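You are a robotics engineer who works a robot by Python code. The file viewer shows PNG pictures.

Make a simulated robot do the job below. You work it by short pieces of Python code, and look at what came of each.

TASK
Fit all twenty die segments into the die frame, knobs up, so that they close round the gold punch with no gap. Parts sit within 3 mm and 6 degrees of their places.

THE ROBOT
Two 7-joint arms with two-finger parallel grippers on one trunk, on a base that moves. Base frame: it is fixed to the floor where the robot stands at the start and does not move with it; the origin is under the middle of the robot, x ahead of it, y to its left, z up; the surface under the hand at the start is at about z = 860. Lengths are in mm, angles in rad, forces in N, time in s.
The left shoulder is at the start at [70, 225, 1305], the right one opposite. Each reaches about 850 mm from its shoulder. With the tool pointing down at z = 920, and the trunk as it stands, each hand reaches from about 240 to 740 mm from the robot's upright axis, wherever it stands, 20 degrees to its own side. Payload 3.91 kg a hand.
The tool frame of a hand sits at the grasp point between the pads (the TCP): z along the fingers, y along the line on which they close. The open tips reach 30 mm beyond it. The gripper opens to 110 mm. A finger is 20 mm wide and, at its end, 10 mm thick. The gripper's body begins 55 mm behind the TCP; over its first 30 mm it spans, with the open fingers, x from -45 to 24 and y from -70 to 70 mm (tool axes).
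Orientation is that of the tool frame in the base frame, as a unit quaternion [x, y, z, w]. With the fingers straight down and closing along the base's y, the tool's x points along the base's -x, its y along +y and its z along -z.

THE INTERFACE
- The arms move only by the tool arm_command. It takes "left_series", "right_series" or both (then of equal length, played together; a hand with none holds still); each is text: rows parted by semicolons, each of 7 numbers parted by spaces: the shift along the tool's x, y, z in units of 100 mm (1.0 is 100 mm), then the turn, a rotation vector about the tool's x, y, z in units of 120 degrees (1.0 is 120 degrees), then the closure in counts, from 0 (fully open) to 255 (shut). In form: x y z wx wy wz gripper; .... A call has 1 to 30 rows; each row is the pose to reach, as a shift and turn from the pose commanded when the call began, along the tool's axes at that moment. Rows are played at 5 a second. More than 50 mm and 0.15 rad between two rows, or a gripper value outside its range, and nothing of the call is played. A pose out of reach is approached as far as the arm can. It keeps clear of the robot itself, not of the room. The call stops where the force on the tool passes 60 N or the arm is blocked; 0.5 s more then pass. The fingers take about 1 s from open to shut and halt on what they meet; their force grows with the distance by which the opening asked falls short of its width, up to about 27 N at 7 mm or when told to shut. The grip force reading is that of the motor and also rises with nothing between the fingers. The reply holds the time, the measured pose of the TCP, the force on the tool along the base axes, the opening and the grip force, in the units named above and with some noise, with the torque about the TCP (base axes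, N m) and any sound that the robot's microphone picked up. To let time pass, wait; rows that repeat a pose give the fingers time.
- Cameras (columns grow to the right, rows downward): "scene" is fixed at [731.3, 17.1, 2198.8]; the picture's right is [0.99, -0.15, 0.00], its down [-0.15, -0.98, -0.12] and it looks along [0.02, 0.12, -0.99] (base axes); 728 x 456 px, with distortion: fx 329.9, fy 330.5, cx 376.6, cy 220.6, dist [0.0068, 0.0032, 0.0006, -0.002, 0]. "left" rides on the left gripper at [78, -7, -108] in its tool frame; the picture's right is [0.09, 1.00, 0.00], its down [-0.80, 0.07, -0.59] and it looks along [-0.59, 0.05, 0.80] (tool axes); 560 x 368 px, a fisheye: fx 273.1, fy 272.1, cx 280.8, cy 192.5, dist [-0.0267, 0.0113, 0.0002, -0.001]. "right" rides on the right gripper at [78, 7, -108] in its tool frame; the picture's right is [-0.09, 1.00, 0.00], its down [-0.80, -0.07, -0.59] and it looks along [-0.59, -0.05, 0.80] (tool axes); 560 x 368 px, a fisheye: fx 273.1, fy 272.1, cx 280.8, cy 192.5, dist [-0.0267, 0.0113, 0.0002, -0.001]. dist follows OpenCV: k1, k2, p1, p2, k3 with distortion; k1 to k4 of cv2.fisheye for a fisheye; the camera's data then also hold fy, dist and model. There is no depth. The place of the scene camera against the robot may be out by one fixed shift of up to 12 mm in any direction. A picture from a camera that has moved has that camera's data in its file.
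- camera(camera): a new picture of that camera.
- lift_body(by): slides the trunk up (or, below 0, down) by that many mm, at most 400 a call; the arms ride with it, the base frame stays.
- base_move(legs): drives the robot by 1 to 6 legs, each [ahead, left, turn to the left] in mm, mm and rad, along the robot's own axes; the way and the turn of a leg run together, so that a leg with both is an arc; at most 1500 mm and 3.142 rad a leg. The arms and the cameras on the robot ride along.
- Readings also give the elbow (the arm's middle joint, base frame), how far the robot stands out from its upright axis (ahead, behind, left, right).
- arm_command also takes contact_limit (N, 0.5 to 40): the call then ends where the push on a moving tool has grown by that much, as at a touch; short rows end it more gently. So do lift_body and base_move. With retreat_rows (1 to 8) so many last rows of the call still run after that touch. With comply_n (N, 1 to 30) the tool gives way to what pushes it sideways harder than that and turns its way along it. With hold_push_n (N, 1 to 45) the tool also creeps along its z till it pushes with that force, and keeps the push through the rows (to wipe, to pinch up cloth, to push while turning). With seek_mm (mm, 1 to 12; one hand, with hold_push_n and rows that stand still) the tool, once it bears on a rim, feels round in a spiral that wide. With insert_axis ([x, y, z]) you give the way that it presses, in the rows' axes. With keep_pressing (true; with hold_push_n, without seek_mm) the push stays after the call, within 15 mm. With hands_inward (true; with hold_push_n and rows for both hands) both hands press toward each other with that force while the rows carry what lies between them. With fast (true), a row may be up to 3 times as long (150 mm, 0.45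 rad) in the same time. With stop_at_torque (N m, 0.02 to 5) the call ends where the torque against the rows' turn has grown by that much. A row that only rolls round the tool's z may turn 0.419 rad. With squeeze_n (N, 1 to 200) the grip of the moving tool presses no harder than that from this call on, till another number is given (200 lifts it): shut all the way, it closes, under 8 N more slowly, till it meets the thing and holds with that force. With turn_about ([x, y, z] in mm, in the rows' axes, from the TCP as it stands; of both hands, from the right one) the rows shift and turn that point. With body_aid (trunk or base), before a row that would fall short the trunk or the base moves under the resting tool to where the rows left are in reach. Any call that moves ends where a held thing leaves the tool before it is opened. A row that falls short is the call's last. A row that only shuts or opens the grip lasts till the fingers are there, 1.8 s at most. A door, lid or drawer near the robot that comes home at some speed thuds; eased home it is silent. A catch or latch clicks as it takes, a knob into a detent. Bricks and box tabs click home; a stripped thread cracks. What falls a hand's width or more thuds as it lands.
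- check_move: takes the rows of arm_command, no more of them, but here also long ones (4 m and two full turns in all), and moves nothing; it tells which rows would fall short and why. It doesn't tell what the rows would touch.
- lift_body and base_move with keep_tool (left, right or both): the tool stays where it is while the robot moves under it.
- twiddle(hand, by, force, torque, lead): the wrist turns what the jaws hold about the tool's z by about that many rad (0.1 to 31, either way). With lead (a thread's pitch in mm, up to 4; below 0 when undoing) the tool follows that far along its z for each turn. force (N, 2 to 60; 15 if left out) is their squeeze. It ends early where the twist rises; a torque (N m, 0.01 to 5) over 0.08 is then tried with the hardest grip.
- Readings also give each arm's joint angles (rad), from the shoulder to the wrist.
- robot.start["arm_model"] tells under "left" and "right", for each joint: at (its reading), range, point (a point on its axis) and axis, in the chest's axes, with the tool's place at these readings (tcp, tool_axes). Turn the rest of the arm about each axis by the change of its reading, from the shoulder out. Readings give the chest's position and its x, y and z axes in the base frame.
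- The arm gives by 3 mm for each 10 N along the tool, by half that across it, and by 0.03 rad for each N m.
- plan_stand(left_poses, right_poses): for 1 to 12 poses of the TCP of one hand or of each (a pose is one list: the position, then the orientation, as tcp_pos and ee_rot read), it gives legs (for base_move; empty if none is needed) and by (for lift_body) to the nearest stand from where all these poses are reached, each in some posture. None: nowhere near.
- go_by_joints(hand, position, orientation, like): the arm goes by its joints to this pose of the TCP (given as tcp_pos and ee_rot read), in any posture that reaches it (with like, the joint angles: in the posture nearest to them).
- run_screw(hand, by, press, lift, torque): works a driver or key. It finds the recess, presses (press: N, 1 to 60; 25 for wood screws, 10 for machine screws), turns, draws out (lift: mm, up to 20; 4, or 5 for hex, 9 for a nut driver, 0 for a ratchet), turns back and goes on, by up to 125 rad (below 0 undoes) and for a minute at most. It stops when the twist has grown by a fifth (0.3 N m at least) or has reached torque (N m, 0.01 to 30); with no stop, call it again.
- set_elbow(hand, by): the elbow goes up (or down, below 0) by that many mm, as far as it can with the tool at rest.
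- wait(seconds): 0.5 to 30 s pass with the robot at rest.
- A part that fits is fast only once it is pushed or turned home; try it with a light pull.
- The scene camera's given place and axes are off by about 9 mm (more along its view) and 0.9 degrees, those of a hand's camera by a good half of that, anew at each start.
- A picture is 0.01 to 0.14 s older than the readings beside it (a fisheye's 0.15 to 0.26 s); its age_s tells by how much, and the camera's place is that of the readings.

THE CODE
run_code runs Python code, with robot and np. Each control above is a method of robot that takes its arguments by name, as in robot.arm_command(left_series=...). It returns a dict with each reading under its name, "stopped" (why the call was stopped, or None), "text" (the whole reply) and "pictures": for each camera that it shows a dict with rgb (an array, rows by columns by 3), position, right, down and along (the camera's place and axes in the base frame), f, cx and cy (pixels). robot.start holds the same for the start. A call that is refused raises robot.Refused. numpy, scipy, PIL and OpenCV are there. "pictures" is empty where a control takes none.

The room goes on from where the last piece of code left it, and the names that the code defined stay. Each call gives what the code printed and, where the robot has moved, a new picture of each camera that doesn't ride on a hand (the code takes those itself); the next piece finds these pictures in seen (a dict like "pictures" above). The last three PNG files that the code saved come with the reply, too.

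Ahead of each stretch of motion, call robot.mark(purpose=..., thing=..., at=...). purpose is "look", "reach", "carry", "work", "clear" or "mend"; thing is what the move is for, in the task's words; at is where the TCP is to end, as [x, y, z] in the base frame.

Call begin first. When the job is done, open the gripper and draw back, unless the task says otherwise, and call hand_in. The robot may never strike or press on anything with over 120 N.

Request:
begin()

```text
The code runs in /workdir/runs/start0.
time: 0.0
left_tcp_pos: [472.4, 230.5, 1179.9]
left_ee_rot: [0.0, 1.0, 0.0, -0.001]
left_ft_force: [-0.1, -1.0, -0.1]
left_wrist_torque: [0.0, 0.0, 0.0]
left_finger_gap: 110.0
left_gripper_force: 0.1
left_joint angles: [2.325, 0.763, -2.107, 1.824, -1.463, 0.506, 2.515]
left_elbow: [246.4, 423.1, 1452.2]
right_tcp_pos: [562.4, -185.3, 1218.0]
right_ee_rot: [0.001, 1.0, 0.001, 0.0]
right_ft_force: [0.4, 0.0, -0.9]
right_wrist_torque: [0.02, 0.01, 0.0]
right_finger_gap: 109.9
right_gripper_force: 0.1
right_joint angles: [2.267, 0.389, -2.178, 1.319, -1.461, 0.684, 2.339]
right_elbow: [294.9, -324.2, 1480.1]
trunk travel left (down, up): [-800.0, 140.0]
robot x, y, heading: [-0.6, 1.1, 0.001]
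stands out: [615.0, 265.0, 499.0, 404.0]
chest position: [5.7, 1.5, 1305.2]
chest axes: [[1.0, 0.0, -0.0045], [0.0, 1.0, -0.0004], [0.0045, 0.0004, 1.0]]
at 0 s; pictures: scene
```

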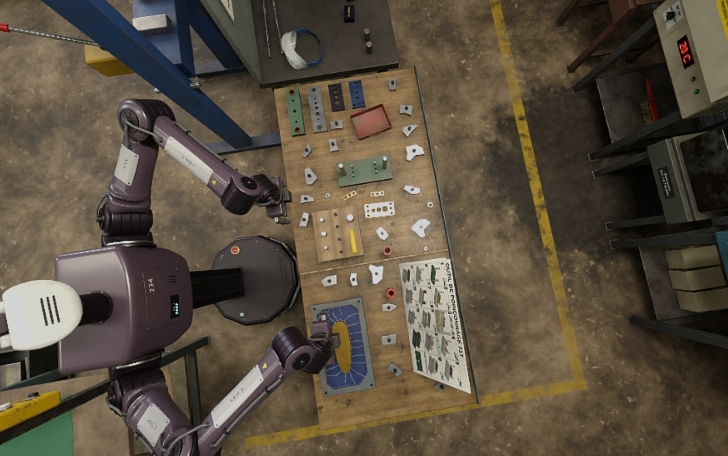

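```python
from PIL import Image
import cv2, json
print(robot.start.keys())
print(robot.start['arm_model'])
P={}
for c in ['scene','left','right']:
    r=robot.camera(camera=c)
    p=r['pictures'][c]; P[c]=p
    print(c,{k:v for k,v in p.items() if k!='rgb'})
im=Image.fromarray(P['scene']['rgb']).crop((260,50,490,440)).resize((920,1560),Image.LANCZOS); im.save('s.png')
Image.fromarray(P['left']['rgb']).resize((1120,736),Image.LANCZOS).save('l.png')
Image.fromarray(P['right']['rgb']).resize((1120,736),Image.LANCZOS).save('r.png')
```

```text
dict_keys(['stopped', 'text', 'time', 'left_tcp_pos', 'left_ee_rot', 'left_ft_force', 'left_wrist_torque', 'left_finger_gap', 'left_gripper_force', 'left_joint angles', 'left_elbow', 'right_tcp_pos', 'right_ee_rot', 'right_ft_force', 'right_wrist_torque', 'right_finger_gap', 'right_gripper_force', 'right_joint angles', 'right_elbow', 'trunk travel left (down, up)', 'robot x, y, heading', 'stands out', 'chest position', 'chest axes', 'pictures', 'arm_model'])
{'left': {'at': [2.32513, 0.76236, -2.10731, 1.82457, -1.46346, 0.50667, 2.51537], 'range': [[-1.15192, 2.96706], [-0.40143, 2.56563], [-2.56563, 2.56563], [0.03491, 2.51327], [-1.46608, 1.46608], [-2.00713, 2.00713], [-3.00197, 3.00197]], 'point': [[64.2, 154.4, 0.6], [64.2, 224.4, 0.6], [111.4, 286.6, 45.4], [237.3, 419.1, 150.7], [429.7, 208.5, 135.1], [459.7, 229.9, 69.8], [460.1, 229.9, 14.8]], 'axis': [[0.0, -1.0, -0.0004], [-0.688, -0.0003, 0.7257], [-0.5248, -0.6904, -0.4978], [0.3351, 0.37, -0.8665], [-0.7045, -0.5122, -0.4912], [-0.5861, 0.8102, -0.0044], [-0.0081, -0.0005, 1.0]], 'slides': [False, False, False, False, False, False, False], 'tcp': [461.2, 230.0, -120.2], 'tool_axes': [[-1.0, 0.0, -0.0081], [0.0, 1.0, 0.0005], [0.0081, 0.0005, -1.0]]}, 'right': {'at': [2.26771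, 0.38991, -2.178, 1.31912, -1.46119, 0.68399, 2.33874], 'range': [[-1.15192, 2.96706], [-0.40143, 2.56563], [-2.56563, 2.56563], [0.03491, 2.51327], [-1.46608, 1.46608], [-2.00713, 2.00713], [-3.00197, 3.00197]], 'point': [[64.2, -155.6, 0.4], [64.2, -225.6, 0.4], [127.8, -259.8, 54.1], [288.3, -324.5, 174.7], [516.6, -152.9, 165.2], [550.0, -187.0, 107.3], [550.4, -187.0, 52.3]], 'axis': [[0.0, -1.0, -0.0004], [0.6453, 0.0003, -0.764], [0.7066, -0.3804, 0.5967], [-0.3642, 0.5274, 0.7676], [0.5332, -0.5576, 0.6362], [0.7191, 0.6949, 0.0063], [0.0084, 0.0004, -1.0]], 'slides': [False, False, False, False, False, False, False], 'tcp': [551.6, -186.9, -82.7], 'tool_axes': [[-1.0, -0.0003, -0.0084], [-0.0003, 1.0, 0.0004], [0.0084, 0.0004, -1.0]]}}
scene {'position': array([ 731.3,   17.1, 2198.8]), 'right': array([ 0.9885, -0.1513,  0.    ]), 'down': array([-0.1502, -0.9817, -0.1167]), 'along': array([ 0.0177,  0.1154, -0.9932]), 'f': 329.9, 'cx': 376.6, 'cy': 220.6, 'fy': 330.5, 'dist': array([ 0.0068,  0.0032,  0.0006, -0.002 ,  0.    ]), 'model': 'radial', 'age_s': 0.09}
left {'position': array([ 394.9,  223.6, 1287.6]), 'right': array([-0.0876,  0.9961, -0.0018]), 'down': array([0.8015, 0.0716, 0.5937]), 'along': array([ 0.5915,  0.0506, -0.8047]), 'f': 273.1, 'cx': 280.8, 'cy': 192.5, 'fy': 272.1, 'dist': array([-0.0267,  0.0113,  0.0002, -0.001 ]), 'model': 'fisheye', 'age_s': 0.204}
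right {'position': array([ 483.4, -178.4, 1324.3]), 'right': array([ 8.750e-02,  9.961e-01, -2.000e-04]), 'down': array([ 0.8015, -0.0704,  0.5938]), 'along': array([ 0.5915, -0.0521, -0.8046]), 'f': 273.1, 'cx': 280.8, 'cy': 192.5, 'fy': 272.1, 'dist': array([-0.0267,  0.0113,  0.0002, -0.001 ]), 'model': 'fisheye', 'age_s': 0.206}
at 0 s; pictures: s.png, l.png, r.png
```

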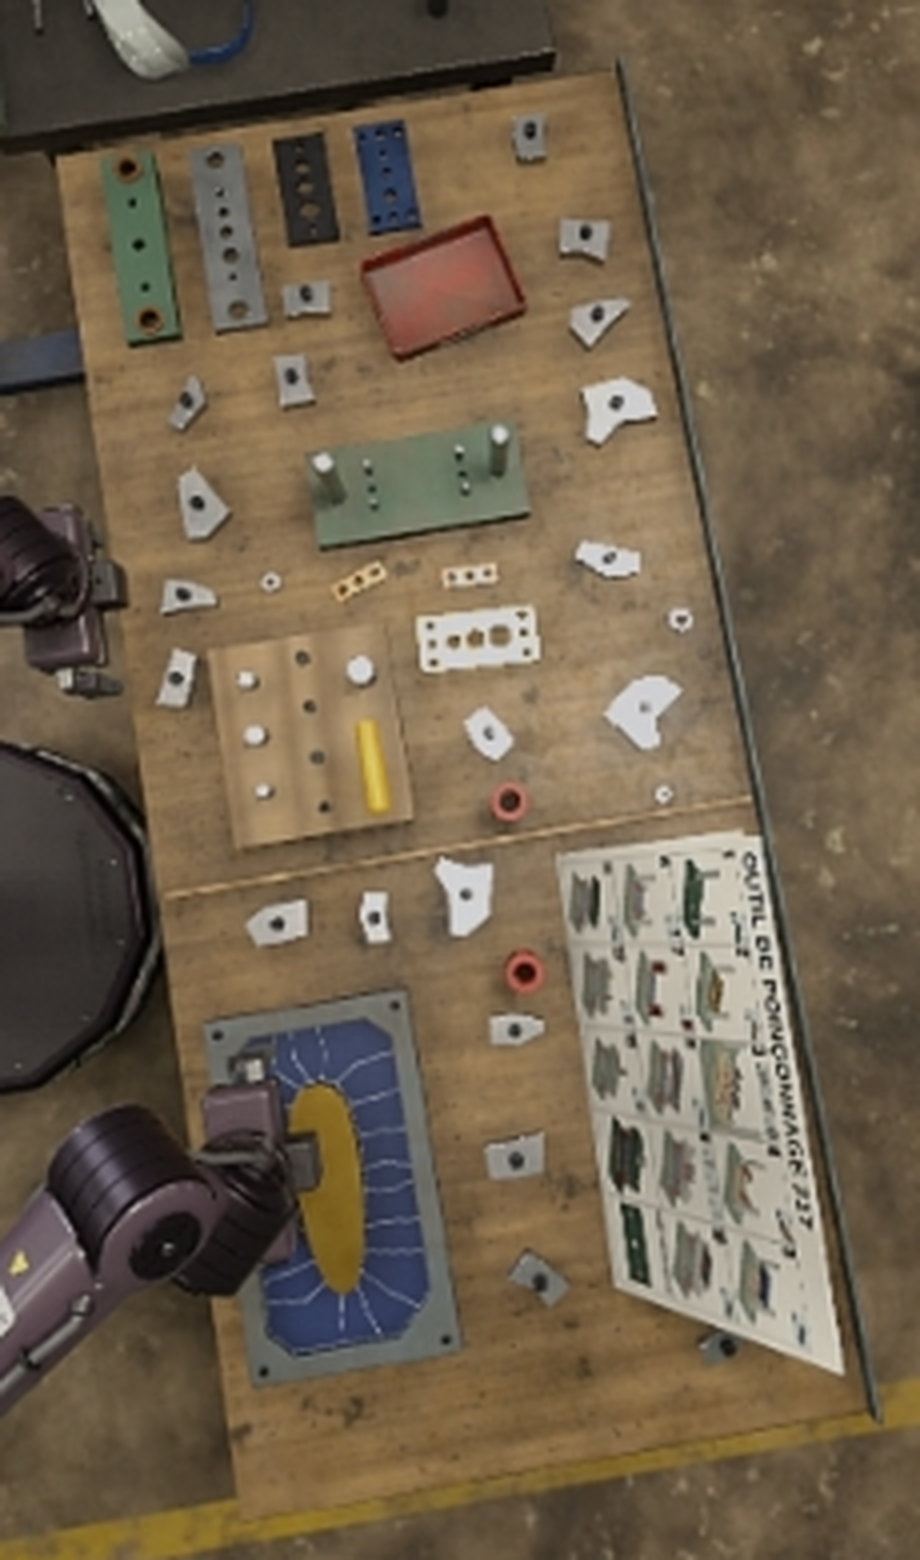

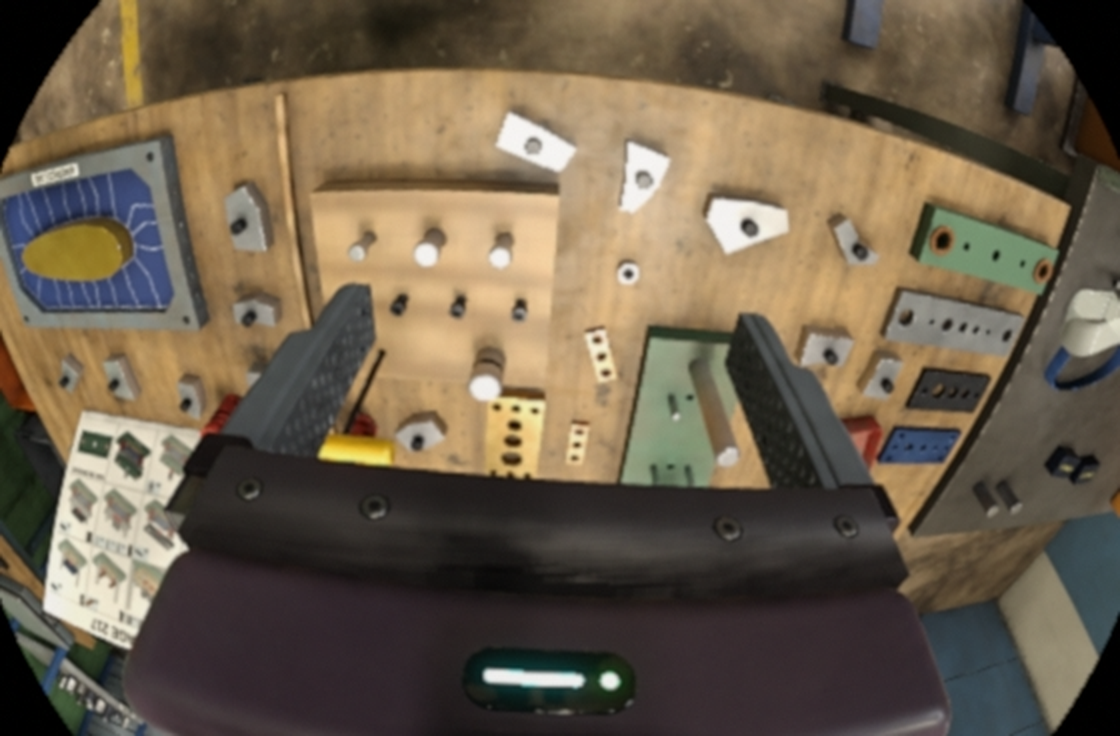

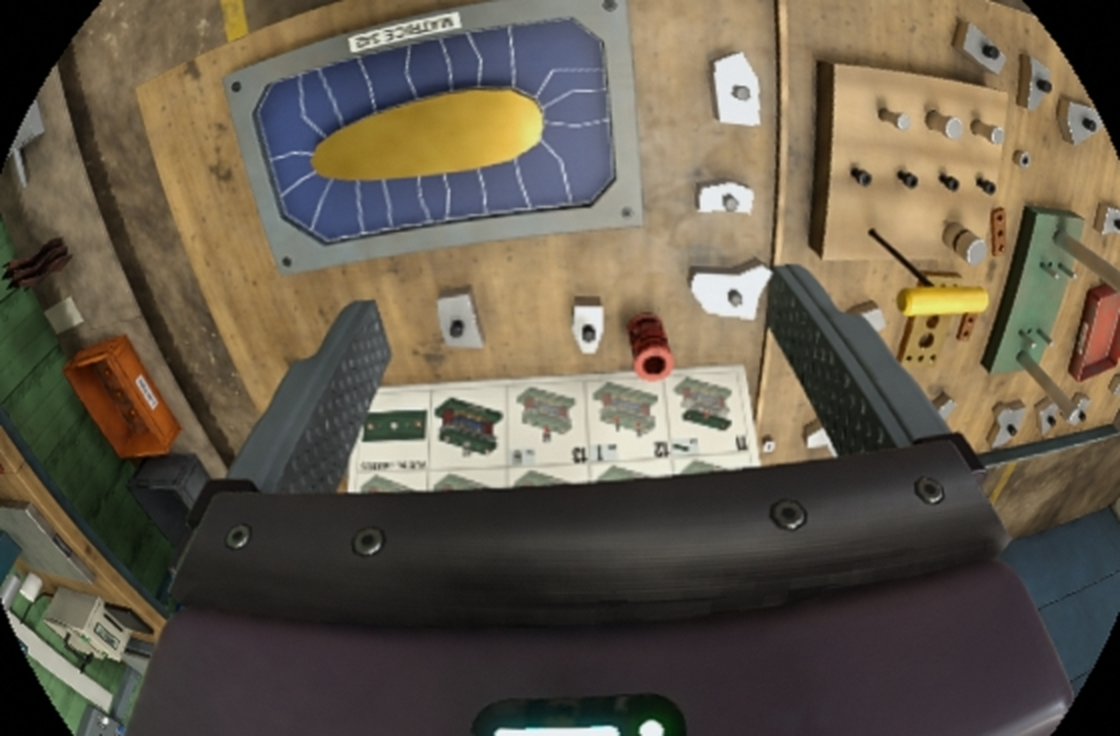

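```python
import pickle, os
from scipy.spatial.transform import Rotation as Rot
def camR(p): return np.stack([p['right'],p['down'],p['along']],1)
def proj(p,X):
    X=np.asarray(X,float); Y=(X-p['position'])@camR(p)
    d=p['dist']
    if p['model']=='fisheye':
        r=np.hypot(Y[...,0],Y[...,1]); th=np.arctan2(r,Y[...,2])
        td=th*(1+d[0]*th**2+d[1]*th**4+d[2]*th**6+d[3]*th**8)
        s=td/np.maximum(r,1e-9)
        return np.stack([p['f']*Y[...,0]*s+p['cx'],p['fy']*Y[...,1]*s+p['cy']],-1)
    x=Y[...,0]/Y[...,2]; y=Y[...,1]/Y[...,2]; r2=x*x+y*y
    k=1+d[0]*r2+d[1]*r2**2+d[4]*r2**3
    xd=x*k+2*d[2]*x*y+d[3]*(r2+2*x*x); yd=y*k+d[2]*(r2+2*y*y)+2*d[3]*x*y
    return np.stack([p['f']*xd+p['cx'],p['fy']*yd+p['cy']],-1)
def ray(p,uv):
    uv=np.asarray(uv,float); d=p['dist']
    xd=(uv[...,0]-p['cx'])/p['f']; yd=(uv[...,1]-p['cy'])/p['fy']
    if p['model']=='fisheye':
        td=np.hypot(xd,yd); th=td.copy()
        for i in range(12): th=td/(1+d[0]*th**2+d[1]*th**4+d[2]*th**6+d[3]*th**8)
        s=np.sin(th)/np.maximum(td,1e-9)
        v=np.stack([xd*s,yd*s,np.cos(th)],-1)
    else:
        x=xd.copy();y=yd.copy()
        for i in range(12):
            r2=x*x+y*y; k=1+d[0]*r2+d[1]*r2**2+d[4]*r2**3
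            x,y=(xd-(2*d[2]*x*y+d[3]*(r2+2*x*x)))/k,(yd-(d[2]*(r2+2*y*y)+2*d[3]*x*y))/k
        v=np.stack([x,y,np.ones_like(x)],-1); v/=np.linalg.norm(v,axis=-1,keepdims=True)
    return v@camR(p).T
def onplane(p,uv,z):
    v=ray(p,uv); t=(z-p['position'][2])/v[...,2]
    return p['position']+v*t[...,None]
def ortho(p,x0,x1,y0,y1,z,s=2.0,grid=50,interp=cv2.INTER_CUBIC):
    # picture: up = +x, left = +y
    H=int((x1-x0)*s); W=int((y1-y0)*s)
    xs=x1-(np.arange(H)+.5)/s; ys=y1-(np.arange(W)+.5)/s
    X=np.stack([np.repeat(xs[:,None],W,1),np.repeat(ys[None],H,0),np.full((H,W),z)],-1)
    uv=proj(p,X).astype(np.float32)
    im=cv2.remap(np.asarray(p['rgb']),uv[...,0],uv[...,1],interp)
    im=np.ascontiguousarray(np.clip(im,0,255).astype(np.uint8))
    if grid:
        for x in np.arange(np.ceil(x0/grid)*grid,x1,grid):
            r=int((x1-x)*s); cv2.line(im,(0,r),(10,r),(255,255,0),1); cv2.putText(im,str(int(x)),(12,r+4),0,.4,(255,255,0),1)
        for y in np.arange(np.ceil(y0/grid)*grid,y1,grid):
            c=int((y1-y)*s); cv2.line(im,(c,0),(c,10),(255,255,0),1); cv2.putText(im,str(int(y)),(c-14,22),0,.4,(255,255,0),1)
    return im
def save(im,n): Image.fromarray(np.clip(im,0,255).astype(np.uint8)).save(n)
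def shot(c,n=6):
    acc=[];rs=[]
    for i in range(n):
        r=robot.camera(camera=c); rs.append(r); acc.append(r['pictures'][c]['rgb'].astype(np.float32))
    p=dict(rs[-1]['pictures'][c]); p['rgb']=np.mean(acc,0); p['cam']=c
    p['all']=[{k:v for k,v in r['pictures'][c].items() if k!='rgb'} for r in rs]
    p['read']=[{k:v for k,v in r.items() if k not in('pictures',)} for r in rs]
    return p
S0=shot('scene',10); L0=shot('left'); R0=shot('right')
print([a['position'] for a in R0['all']]); print([ (r.get('right_tcp_pos'),r.get('right_ee_rot'),r.get('time')) for r in R0['read']])
print(R0['read'][0]['text'])
save(ortho(S0,350,1050,-750,750,868,1.2,100),'s.png')
save(ortho(L0,350,1050,-750,750,868,1.2,100),'l.png')
save(ortho(R0,350,1050,-750,750,868,1.2,100),'r.png')
```

```text
[array([ 483.4, -178.4, 1324.3]), array([ 483.4, -178.4, 1324.3]), array([ 483.4, -178.4, 1324.3]), array([ 483.4, -178.4, 1324.3]), array([ 483.4, -178.4, 1324.3]), array([ 483.4, -178.4, 1324.3])]
[(None, None, None), (None, None, None), (None, None, None), (None, None, None), (None, None, None), (None, None, None)]
taken
at 0 s; pictures: s.png, l.png, r.png
```

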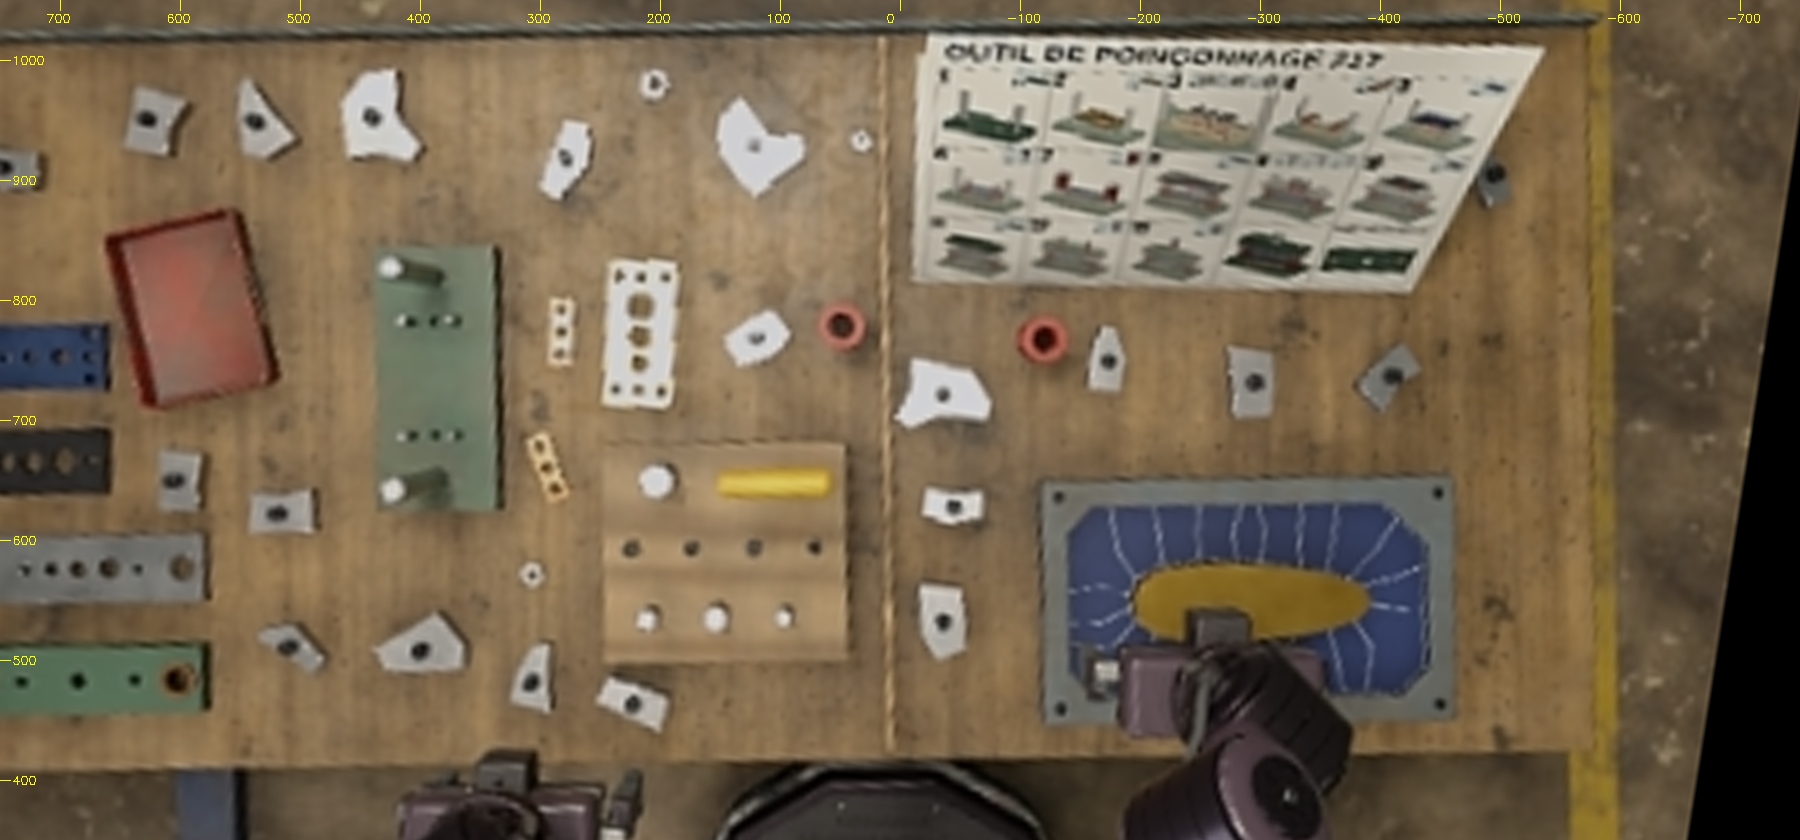

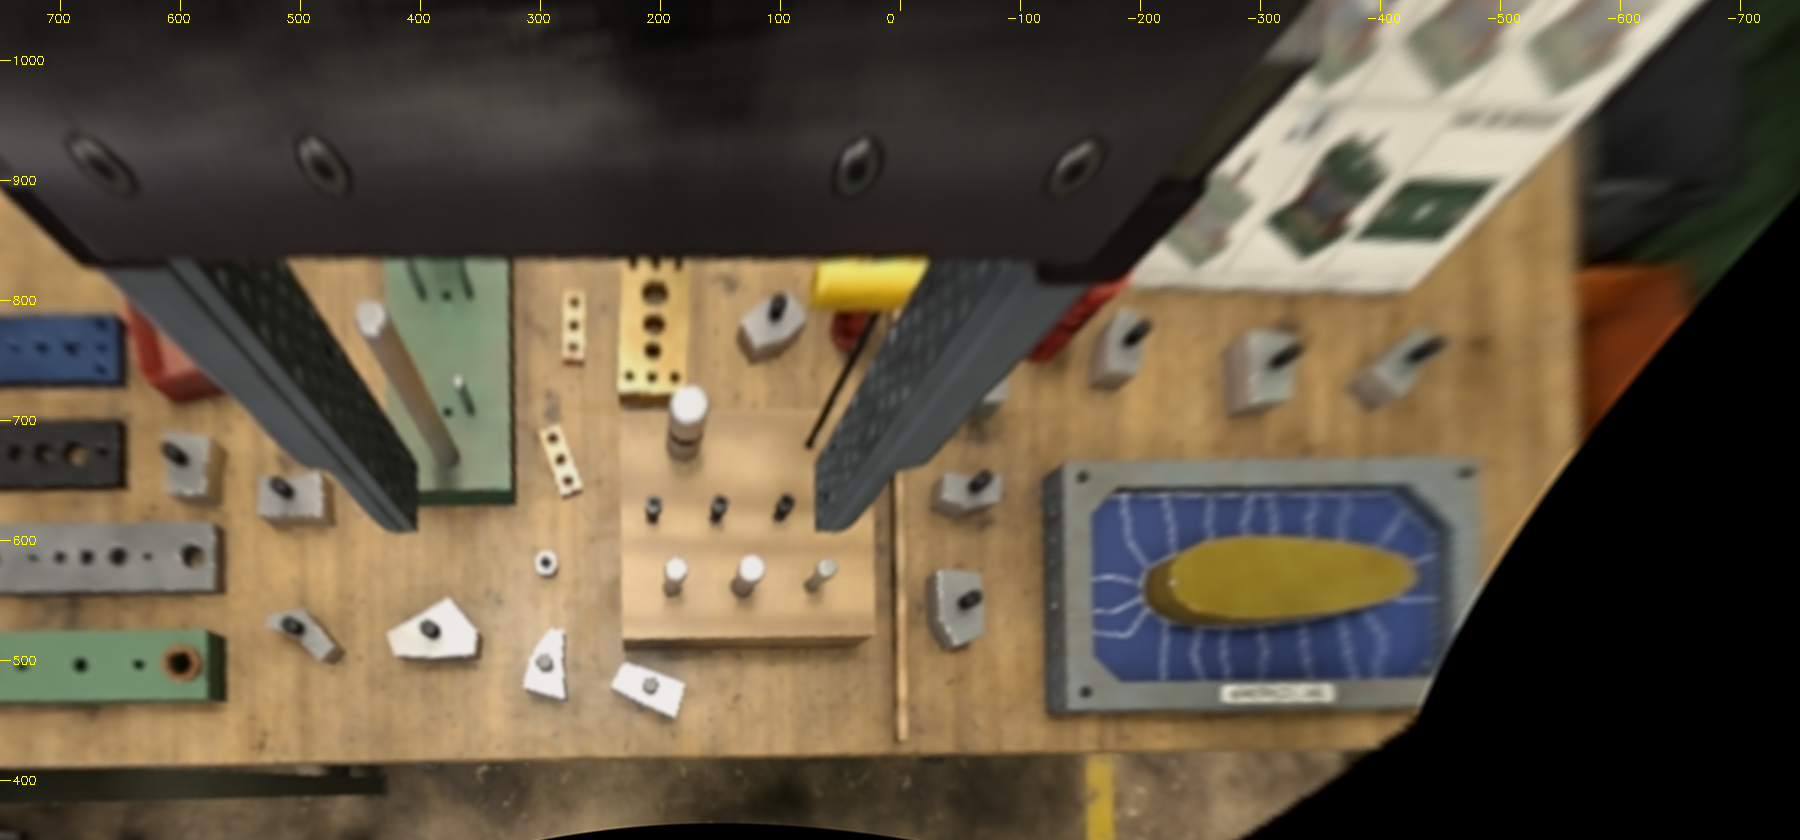

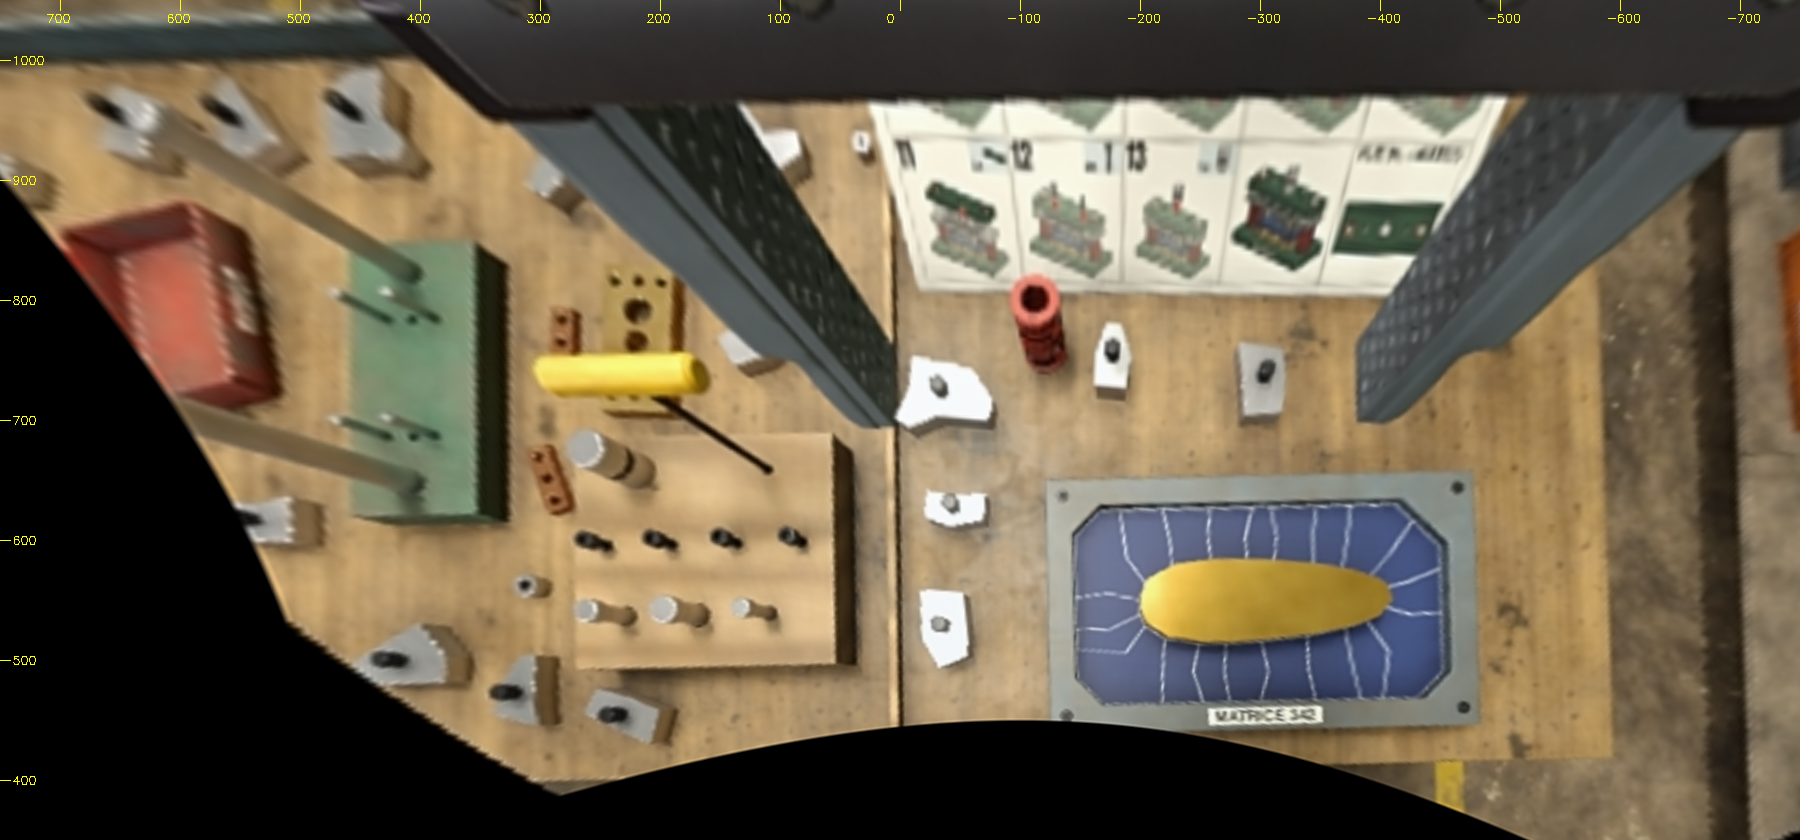

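```python
save(cv2.resize(S0['rgb'][:, :500],None,fx=3,fy=3,interpolation=cv2.INTER_CUBIC),'s.png')
save(ortho(R0,430,670,-500,-100,868,4,50),'r.png')
save(ortho(L0,430,670,-500,-100,868,4,50),'l.png')
a=robot.camera(camera='right')['pictures']['right']['rgb'].astype(float); b=robot.camera(camera='right')['pictures']['right']['rgb'].astype(float)
print(np.std(a-b))
```

```text
4.946200054663704
at 0 s; pictures: s.png, r.png, l.png
```

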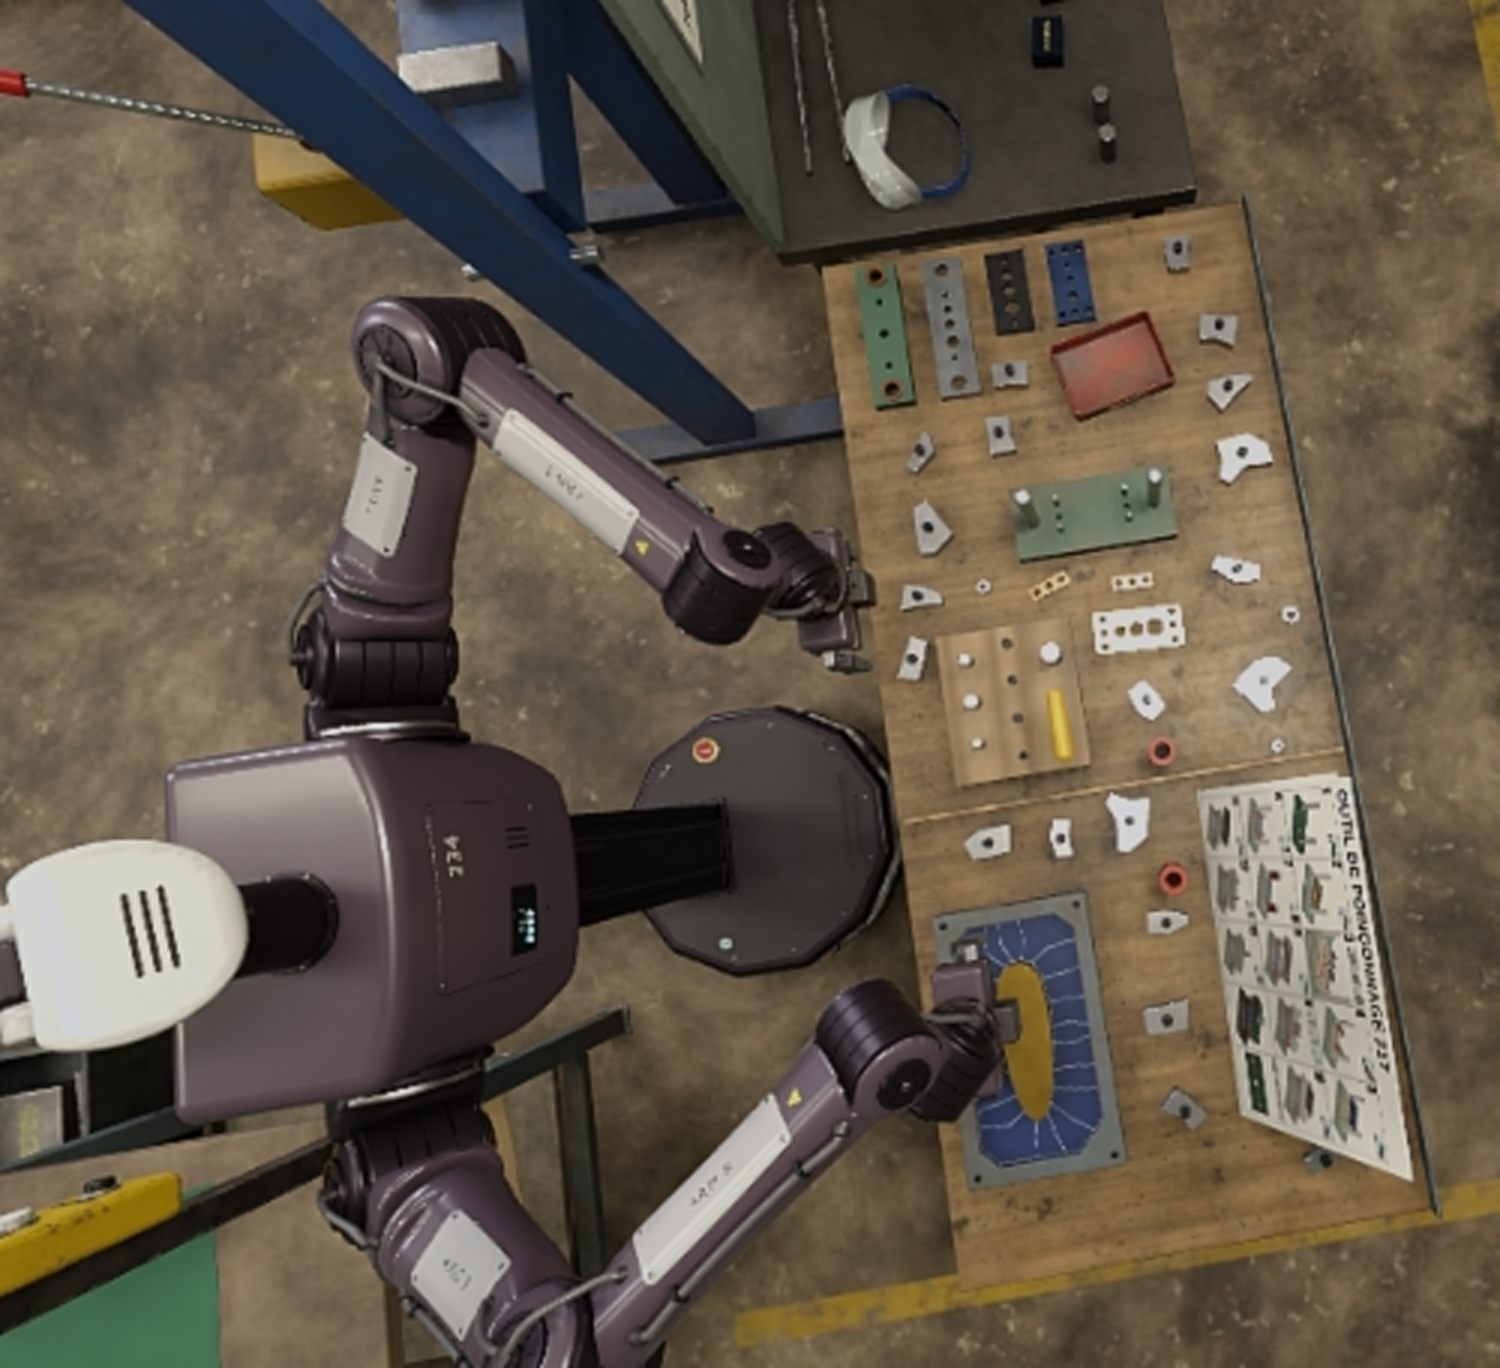

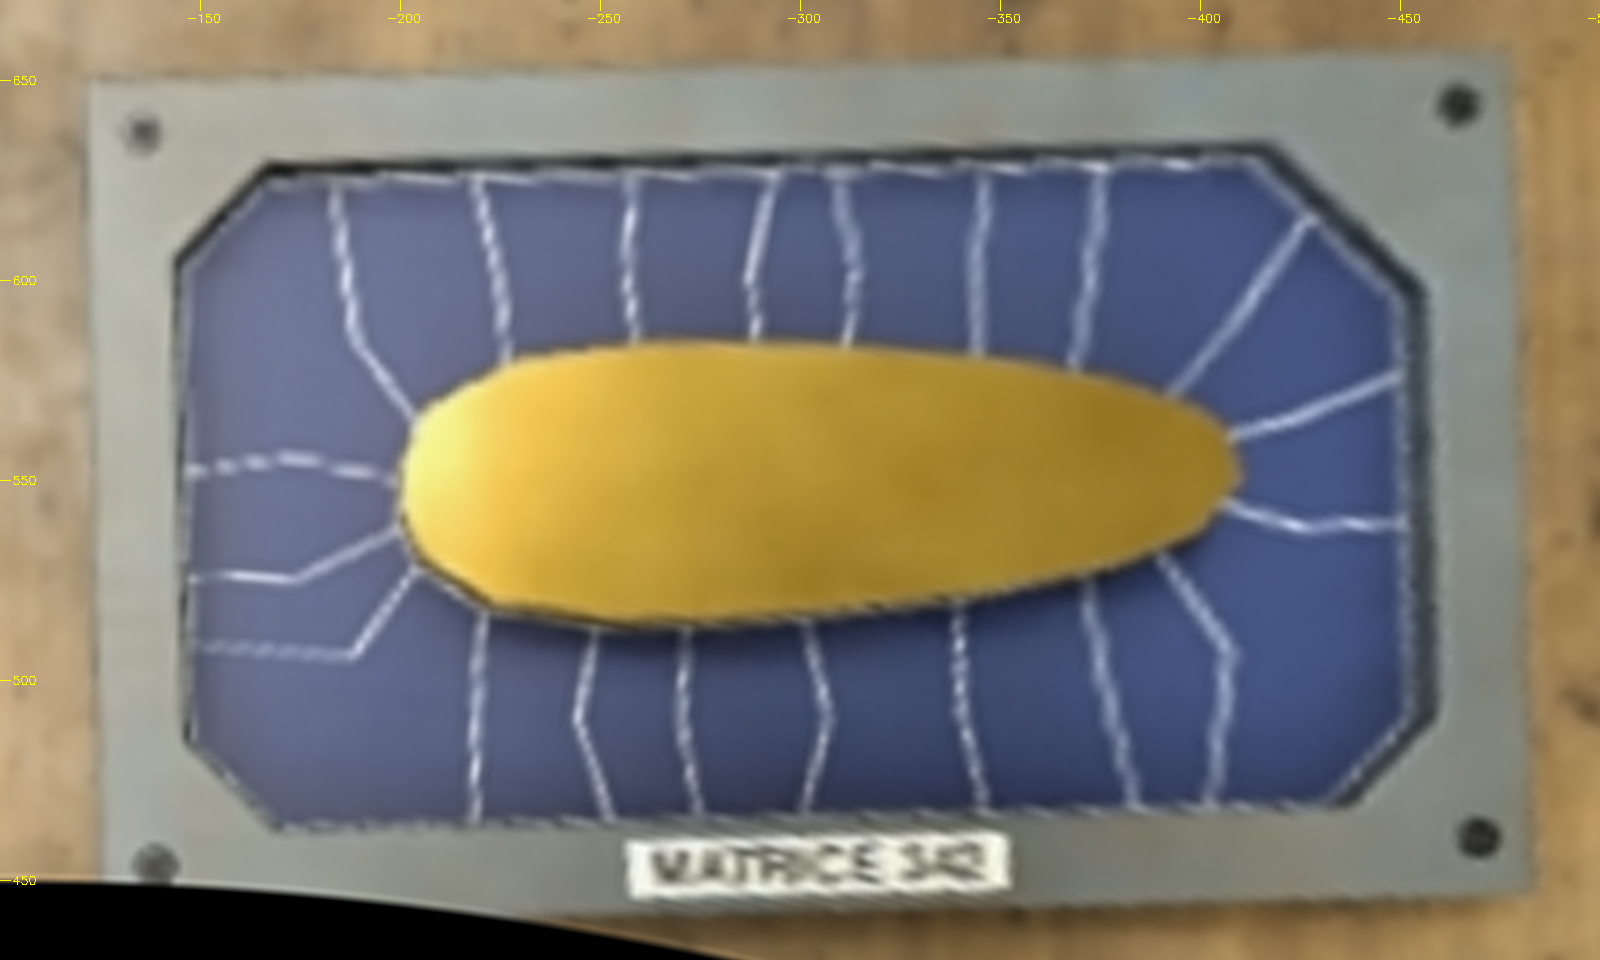

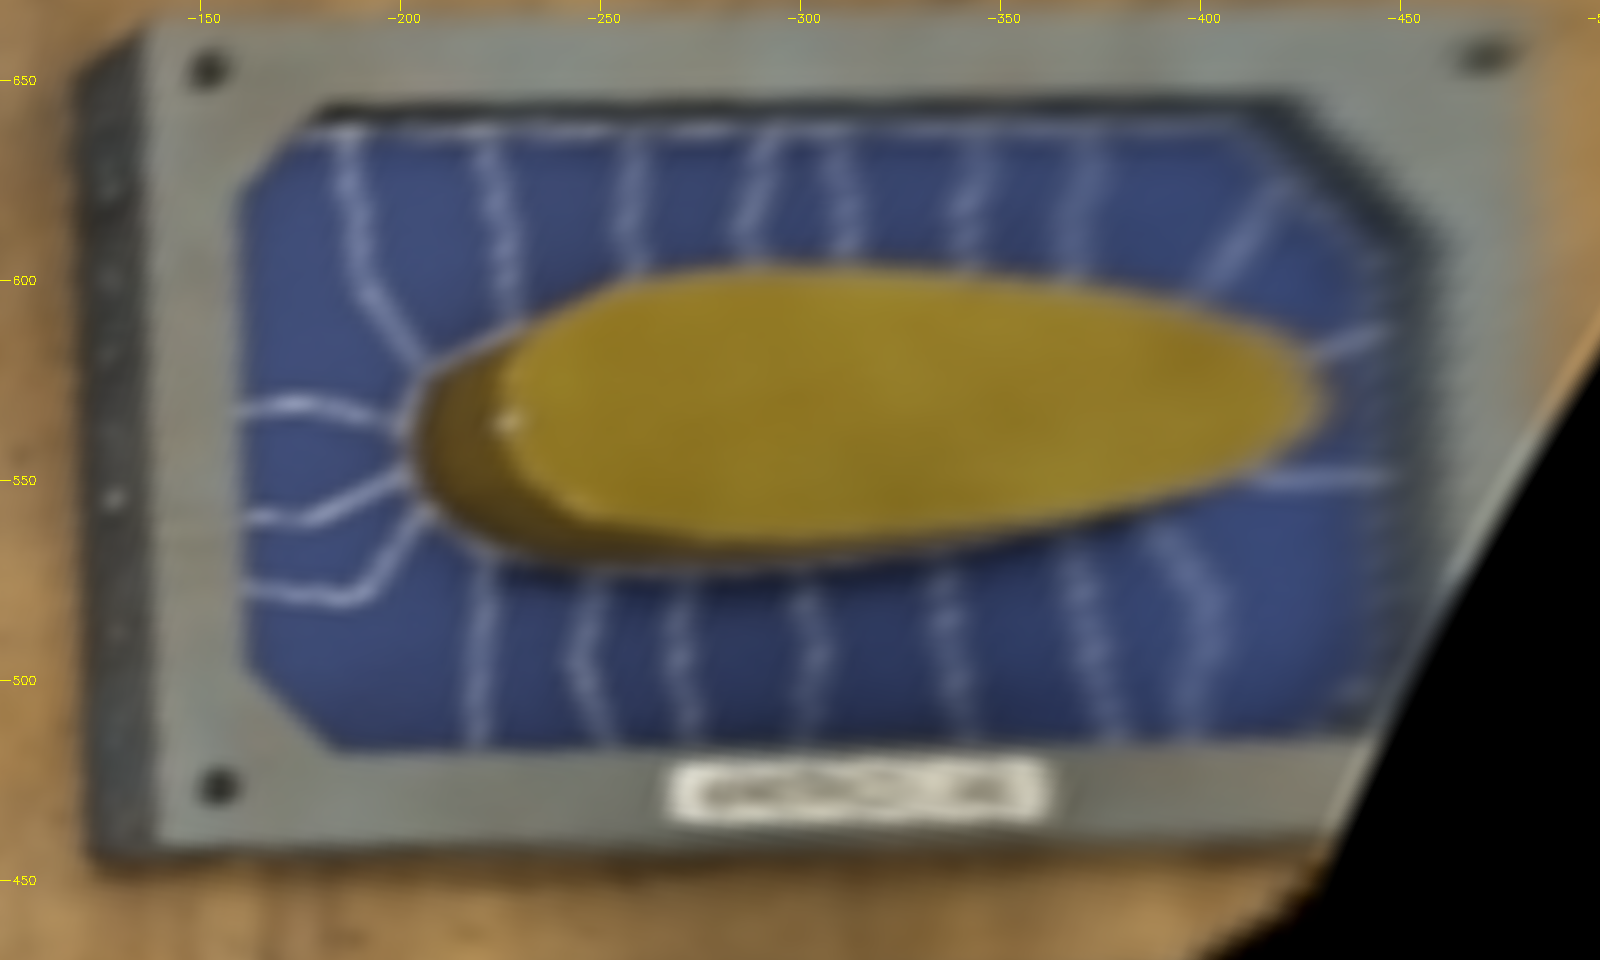

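```python
pts={'A':(530,132),'B':(585,233),'C':(597,315),'D':(617,403),'E':(307,294),'F':(292,376),'G':(187,400),'H':(197,503),'I':(184,594),'J':(176,678),'K':(609,558),'L':(645,708),'M':(488,733),'N':(277,923),'O':(374,917),'P':(465,894),'Q':(515,1030),'R':(516,1160),'S':(539,1281),'T':(727,1348)}
K0={}
for k,(u,v) in pts.items():
    X=onplane(S0,[260+(u+.5)/4-.5,50+(v+.5)/4-.5],895); K0[k]=X; print(k,X.round())
f3=lambda u,v,z: onplane(S0,[(u+.5)/3-.5,(v+.5)/3-.5],z).round()
print('press foot',f3(620,435,50),f3(840,405,50),f3(640,462,0),f3(840,435,0),'upright',f3(700,445,50),f3(755,435,50))
print('right stand',f3(625,1010,50),f3(630,1030,0),f3(580,1050,50),f3(600,1260,50))
print('base',[f3(765,705,z) for z in (100,200,300)],[f3(750,972,z) for z in (100,200,300)],[f3(900,830,z) for z in (100,200,300)])
print('col',[f3(728,800,z) for z in (200,300)],[f3(733,888,z) for z in (200,300)])
print('table',f3(822,267,860),f3(960,1288,860),f3(1245,203,860),f3(1437,1212,860))
q=[0,1,0,0]
for k in 'ABDKLT':
    X=K0[k]; pose=[X[0],X[1],915]+q
    for h in ['left','right']:
        try: r=robot.plan_stand(**{h+'_poses':[pose]}); print(k,h,r['text'] if isinstance(r,dict) else r)
        except Exception as e: print(e)
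```

```text
A [907. 732. 895.]
B [946. 614. 895.]
C [944. 526. 895.]
D [949. 430. 895.]
E [652. 593. 895.]
F [625. 508. 895.]
G [516. 499. 895.]
H [512. 392. 895.]
I [487. 301. 895.]
J [469. 218. 895.]
K [914. 273. 895.]
L [925. 118. 895.]
M [767. 117. 895.]
N [536. -34. 895.]
O [630. -43. 895.]
P [721. -35. 895.]
Q [ 749. -170.  895.]
R [ 731. -289.  895.]
S [ 736. -401.  895.]
T [ 901. -487.  895.]
press foot [-281.  946.   50.] [212. 942.  50.] [-266.  898.    0.] [191. 893.   0.] upright [-108.  897.   50.] [ 16. 901.  50.]
right stand [-383. -294.   50.] [-402. -343.    0.] [-482. -359.   50.] [-474. -772.   50.]
base [array([-11., 289., 100.]), array([ 25., 277., 200.]), array([ 60., 264., 300.])] [array([ -99., -251.,  100.]), array([ -60., -238.,  200.]), array([ -20., -226.,  300.])] [array([239., -13., 100.]), array([263., -12., 200.]), array([286., -10., 300.])]
col [array([-68.,  99., 200.]), array([-28.,  95., 300.])] [array([-76., -73., 200.]), array([-36., -69., 300.])]
table [407. 800. 860.] [ 423. -579.  860.] [1019.  805.  860.] [1036. -582.  860.]
A left legs: [[150.0, 525.0, 0.0], [0.0, 0.0, -1.047]]
by: -200.0
A right legs: [[150.0, 525.0, 0.0], [0.0, 0.0, 1.571]]
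by: -200.0
B left legs: [[150.0, 525.0, 0.0], [0.0, 0.0, -1.047]]
by: -200.0
B right legs: [[1200.0, 975.0, 0.0]]
by: 0.0
D left legs: [[150.0, 300.0, 0.0], [0.0, 0.0, -1.047]]
by: -200.0
D right legs: [[150.0, 450.0, 0.0], [0.0, 0.0, 1.047]]
by: -200.0
K left legs: [[150.0, 150.0, 0.0], [0.0, 0.0, -1.047]]
by: -200.0
K right legs: [[150.0, 300.0, 0.0], [0.0, 0.0, 1.047]]
by: -200.0
L left legs: [[150.0, 75.0, 0.0], [0.0, 0.0, -1.047]]
by: -200.0
L right legs: [[150.0, 150.0, 0.0], [0.0, 0.0, 1.047]]
by: -200.0
T left legs: [[150.0, -450.0, 0.0], [0.0, 0.0, -1.047]]
by: -200.0
T right legs: [[150.0, -375.0, 0.0], [0.0, 0.0, 1.047]]
by: -100.0
at 0 s; pictures: scene
```

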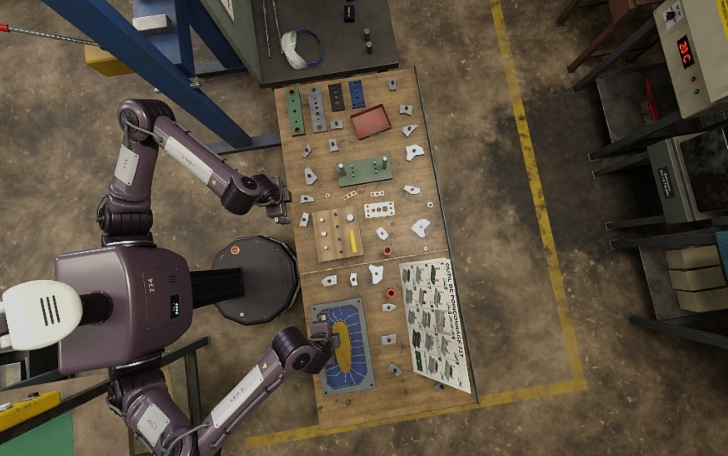

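```python
AM=robot.start['arm_model']
def rotm(a,t):
    a=np.asarray(a,float); a=a/np.linalg.norm(a); K=np.array([[0,-a[2],a[1]],[a[2],0,-a[0]],[-a[1],a[0],0]])
    return np.eye(3)+np.sin(t)*K+(1-np.cos(t))*K@K
def fk(h,q):
    m=AM[h]; R=np.eye(3); t=np.zeros(3); pts=[];axs=[]
    for i in range(7):
        p=np.array(m['point'][i]); a=np.array(m['axis'][i])
        pts.append(R@p+t); axs.append(R@a)
        Ri=rotm(a,q[i]-m['at'][i]); t=t+R@(p-Ri@p); R=R@Ri
    return R@np.array(m['tcp'])+t, R@np.array(m['tool_axes']).T, np.array(pts), np.array(axs)
def ik(h,pos,Rt,q0,it=60,margin=0.03):
    m=AM[h]; lo=np.array(m['range'])[:,0]+margin; hi=np.array(m['range'])[:,1]-margin; q=np.clip(np.array(q0,float),lo,hi)
    for k in range(it):
        p,R,pts,axs=fk(h,q)
        e=np.r_[(pos-p)/300,Rot.from_matrix(Rt@R.T).as_rotvec()]
        if np.linalg.norm(e)<1e-3: return q,0
        J=np.vstack([np.cross(axs,p-pts).T/300,axs.T]); w=np.ones(7)
        for _ in range(3):
            Jw=J*w; dq=w*(Jw.T@np.linalg.solve(Jw@Jw.T+1e-3*np.eye(6),e))
            bad=((q<=lo+1e-6)&(dq<0))|((q>=hi-1e-6)&(dq>0))
            if not bad.any(): break
            w[bad]=0
        dq*=min(1,0.4/np.abs(dq).max()); q=np.clip(q+dq,lo,hi)
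    return q,np.linalg.norm(e)
def Rdown(yaw): return rotm([0,0,1],yaw)@np.diag([-1.,1,-1])
for h in ['left']:
    p,R,pts,axs=fk(h,np.zeros(7)); print(p.round(),R.round(2),pts.round(),axs.round(2))
def tri(ps,uvs):
    A=np.zeros((3,3));b=np.zeros(3)
    for p,uv in zip(ps,uvs):
        v=ray(p,uv); M=np.eye(3)-np.outer(v,v); A+=M;b+=M@p['position']
    X=np.linalg.solve(A,b); return X,[float(np.linalg.norm(proj(p,X)-uv).round(1)) for p,uv in zip(ps,uvs)]
s4=lambda u,v:[260+(u+.5)/4-.5,50+(v+.5)/4-.5]; h2=lambda u,v:[(u+.5)/2-.5,(v+.5)/2-.5]
print('post1',tri([S0,L0],[s4(323,463),h2(726,455)]))
print('post2',tri([S0,R0],[s4(500,435),h2(1072,408)]))
print('T',tri([S0,R0,L0],[s4(374,766),h2(943,300),h2(350,450)]))
print('spring',tri([S0,R0],[s4(525,972),h2(654,362)]))
print('bigpin',tri([S0,R0,L0],[s4(361,669),h2(972,250),h2(485,384)]))
print('knobN',tri([S0,R0,L0],[s4(277,923),h2(742,92),h2(238,227)]))
print('knobO',tri([S0,R0,L0],[s4(374,917),h2(730,203),h2(248,318)]))
print('knobJ',tri([S0,R0,L0],[s4(176,678),h2(993,52),h2(533,146)]))
print('poster bottom',onplane(S0,s4(557,856),865),onplane(S0,s4(615,1285),865))
for z in (1000,1050,1100,1150): print(z,onplane(S0,s4(757,836),z).round(),onplane(S0,s4(843,1373),z).round())
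```

```text
[  68.  225. -849.] [[-1.  0.  0.]
 [ 0.  1.  0.]
 [-0.  0. -1.]] [[  64.  154.    1.]
 [  64.  224.    1.]
 [  65.  225.  -89.]
 [  86.  225. -299.]
 [  67.  225. -584.]
 [  67.  225. -659.]
 [  67.  225. -714.]] [[ 0. -1. -0.]
 [ 1. -0.  0.]
 [-0. -0.  1.]
 [-0. -1. -0.]
 [ 1. -0.  0.]
 [ 0. -1. -0.]
 [-0. -0.  1.]]
post1 (array([ 652.51231171,  372.54401953, 1008.88908823]), [1.7, 4.1])
post2 (array([813.68557981, 387.59847893, 995.6212606 ]), [1.4, 2.1])
T (array([ 657.45811431,   94.64379625, 1019.84983448]), [0.3, 2.7, 2.6])
spring (array([ 767.12325827, -117.07316087,  910.75842707]), [0.4, 0.8])
bigpin (array([650.86578527, 188.75026786, 939.58335655]), [1.4, 3.3, 3.3])
knobN (array([533.95024066, -37.84025644, 896.23821772]), [1.0, 5.1, 3.5])
knobO (array([627.93624881, -46.71283554, 893.70180137]), [1.0, 3.3, 2.2])
knobJ (array([465.95141815, 212.36188672, 903.87323922]), [1.6, 5.2, 4.3])
poster bottom [817.18778908 -12.79870449 865.        ] [ 807.76524574 -425.27092474  865.        ]
1000 [ 990.  -19. 1000.] [ 982. -481. 1000.]
1050 [ 979.  -18. 1050.] [ 972. -460. 1050.]
1100 [ 968.  -16. 1100.] [ 961. -440. 1100.]
1150 [ 958.  -15. 1150.] [ 951. -419. 1150.]
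at 0 s; pictures: none, as the robot has not moved
```

```python
S0=shot('scene',30); L0=shot('left',16); R0=shot('right',16)
def tile(ims,n):
    h,w=ims[0].shape[:2]; ims=ims+[np.zeros_like(ims[0])]*(-len(ims)%n)
    return np.vstack([np.hstack(ims[i:i+n]) for i in range(0,len(ims),n)])
for p,n in ((S0,'s.png'),(L0,'l.png'),(R0,'r.png')):
    ims=[]
    for k,X in K0.items():
        im=ortho(p,X[0]-55,X[0]+55,X[1]-55,X[1]+55,878,3,0,cv2.INTER_LANCZOS4)[:329,:329].copy(); cv2.putText(im,k,(5,20),0,.7,(255,0,0),2); ims.append(im)
    save(tile(ims,5),n)
```

```text
at 0 s; pictures: s.png, l.png, r.png
```

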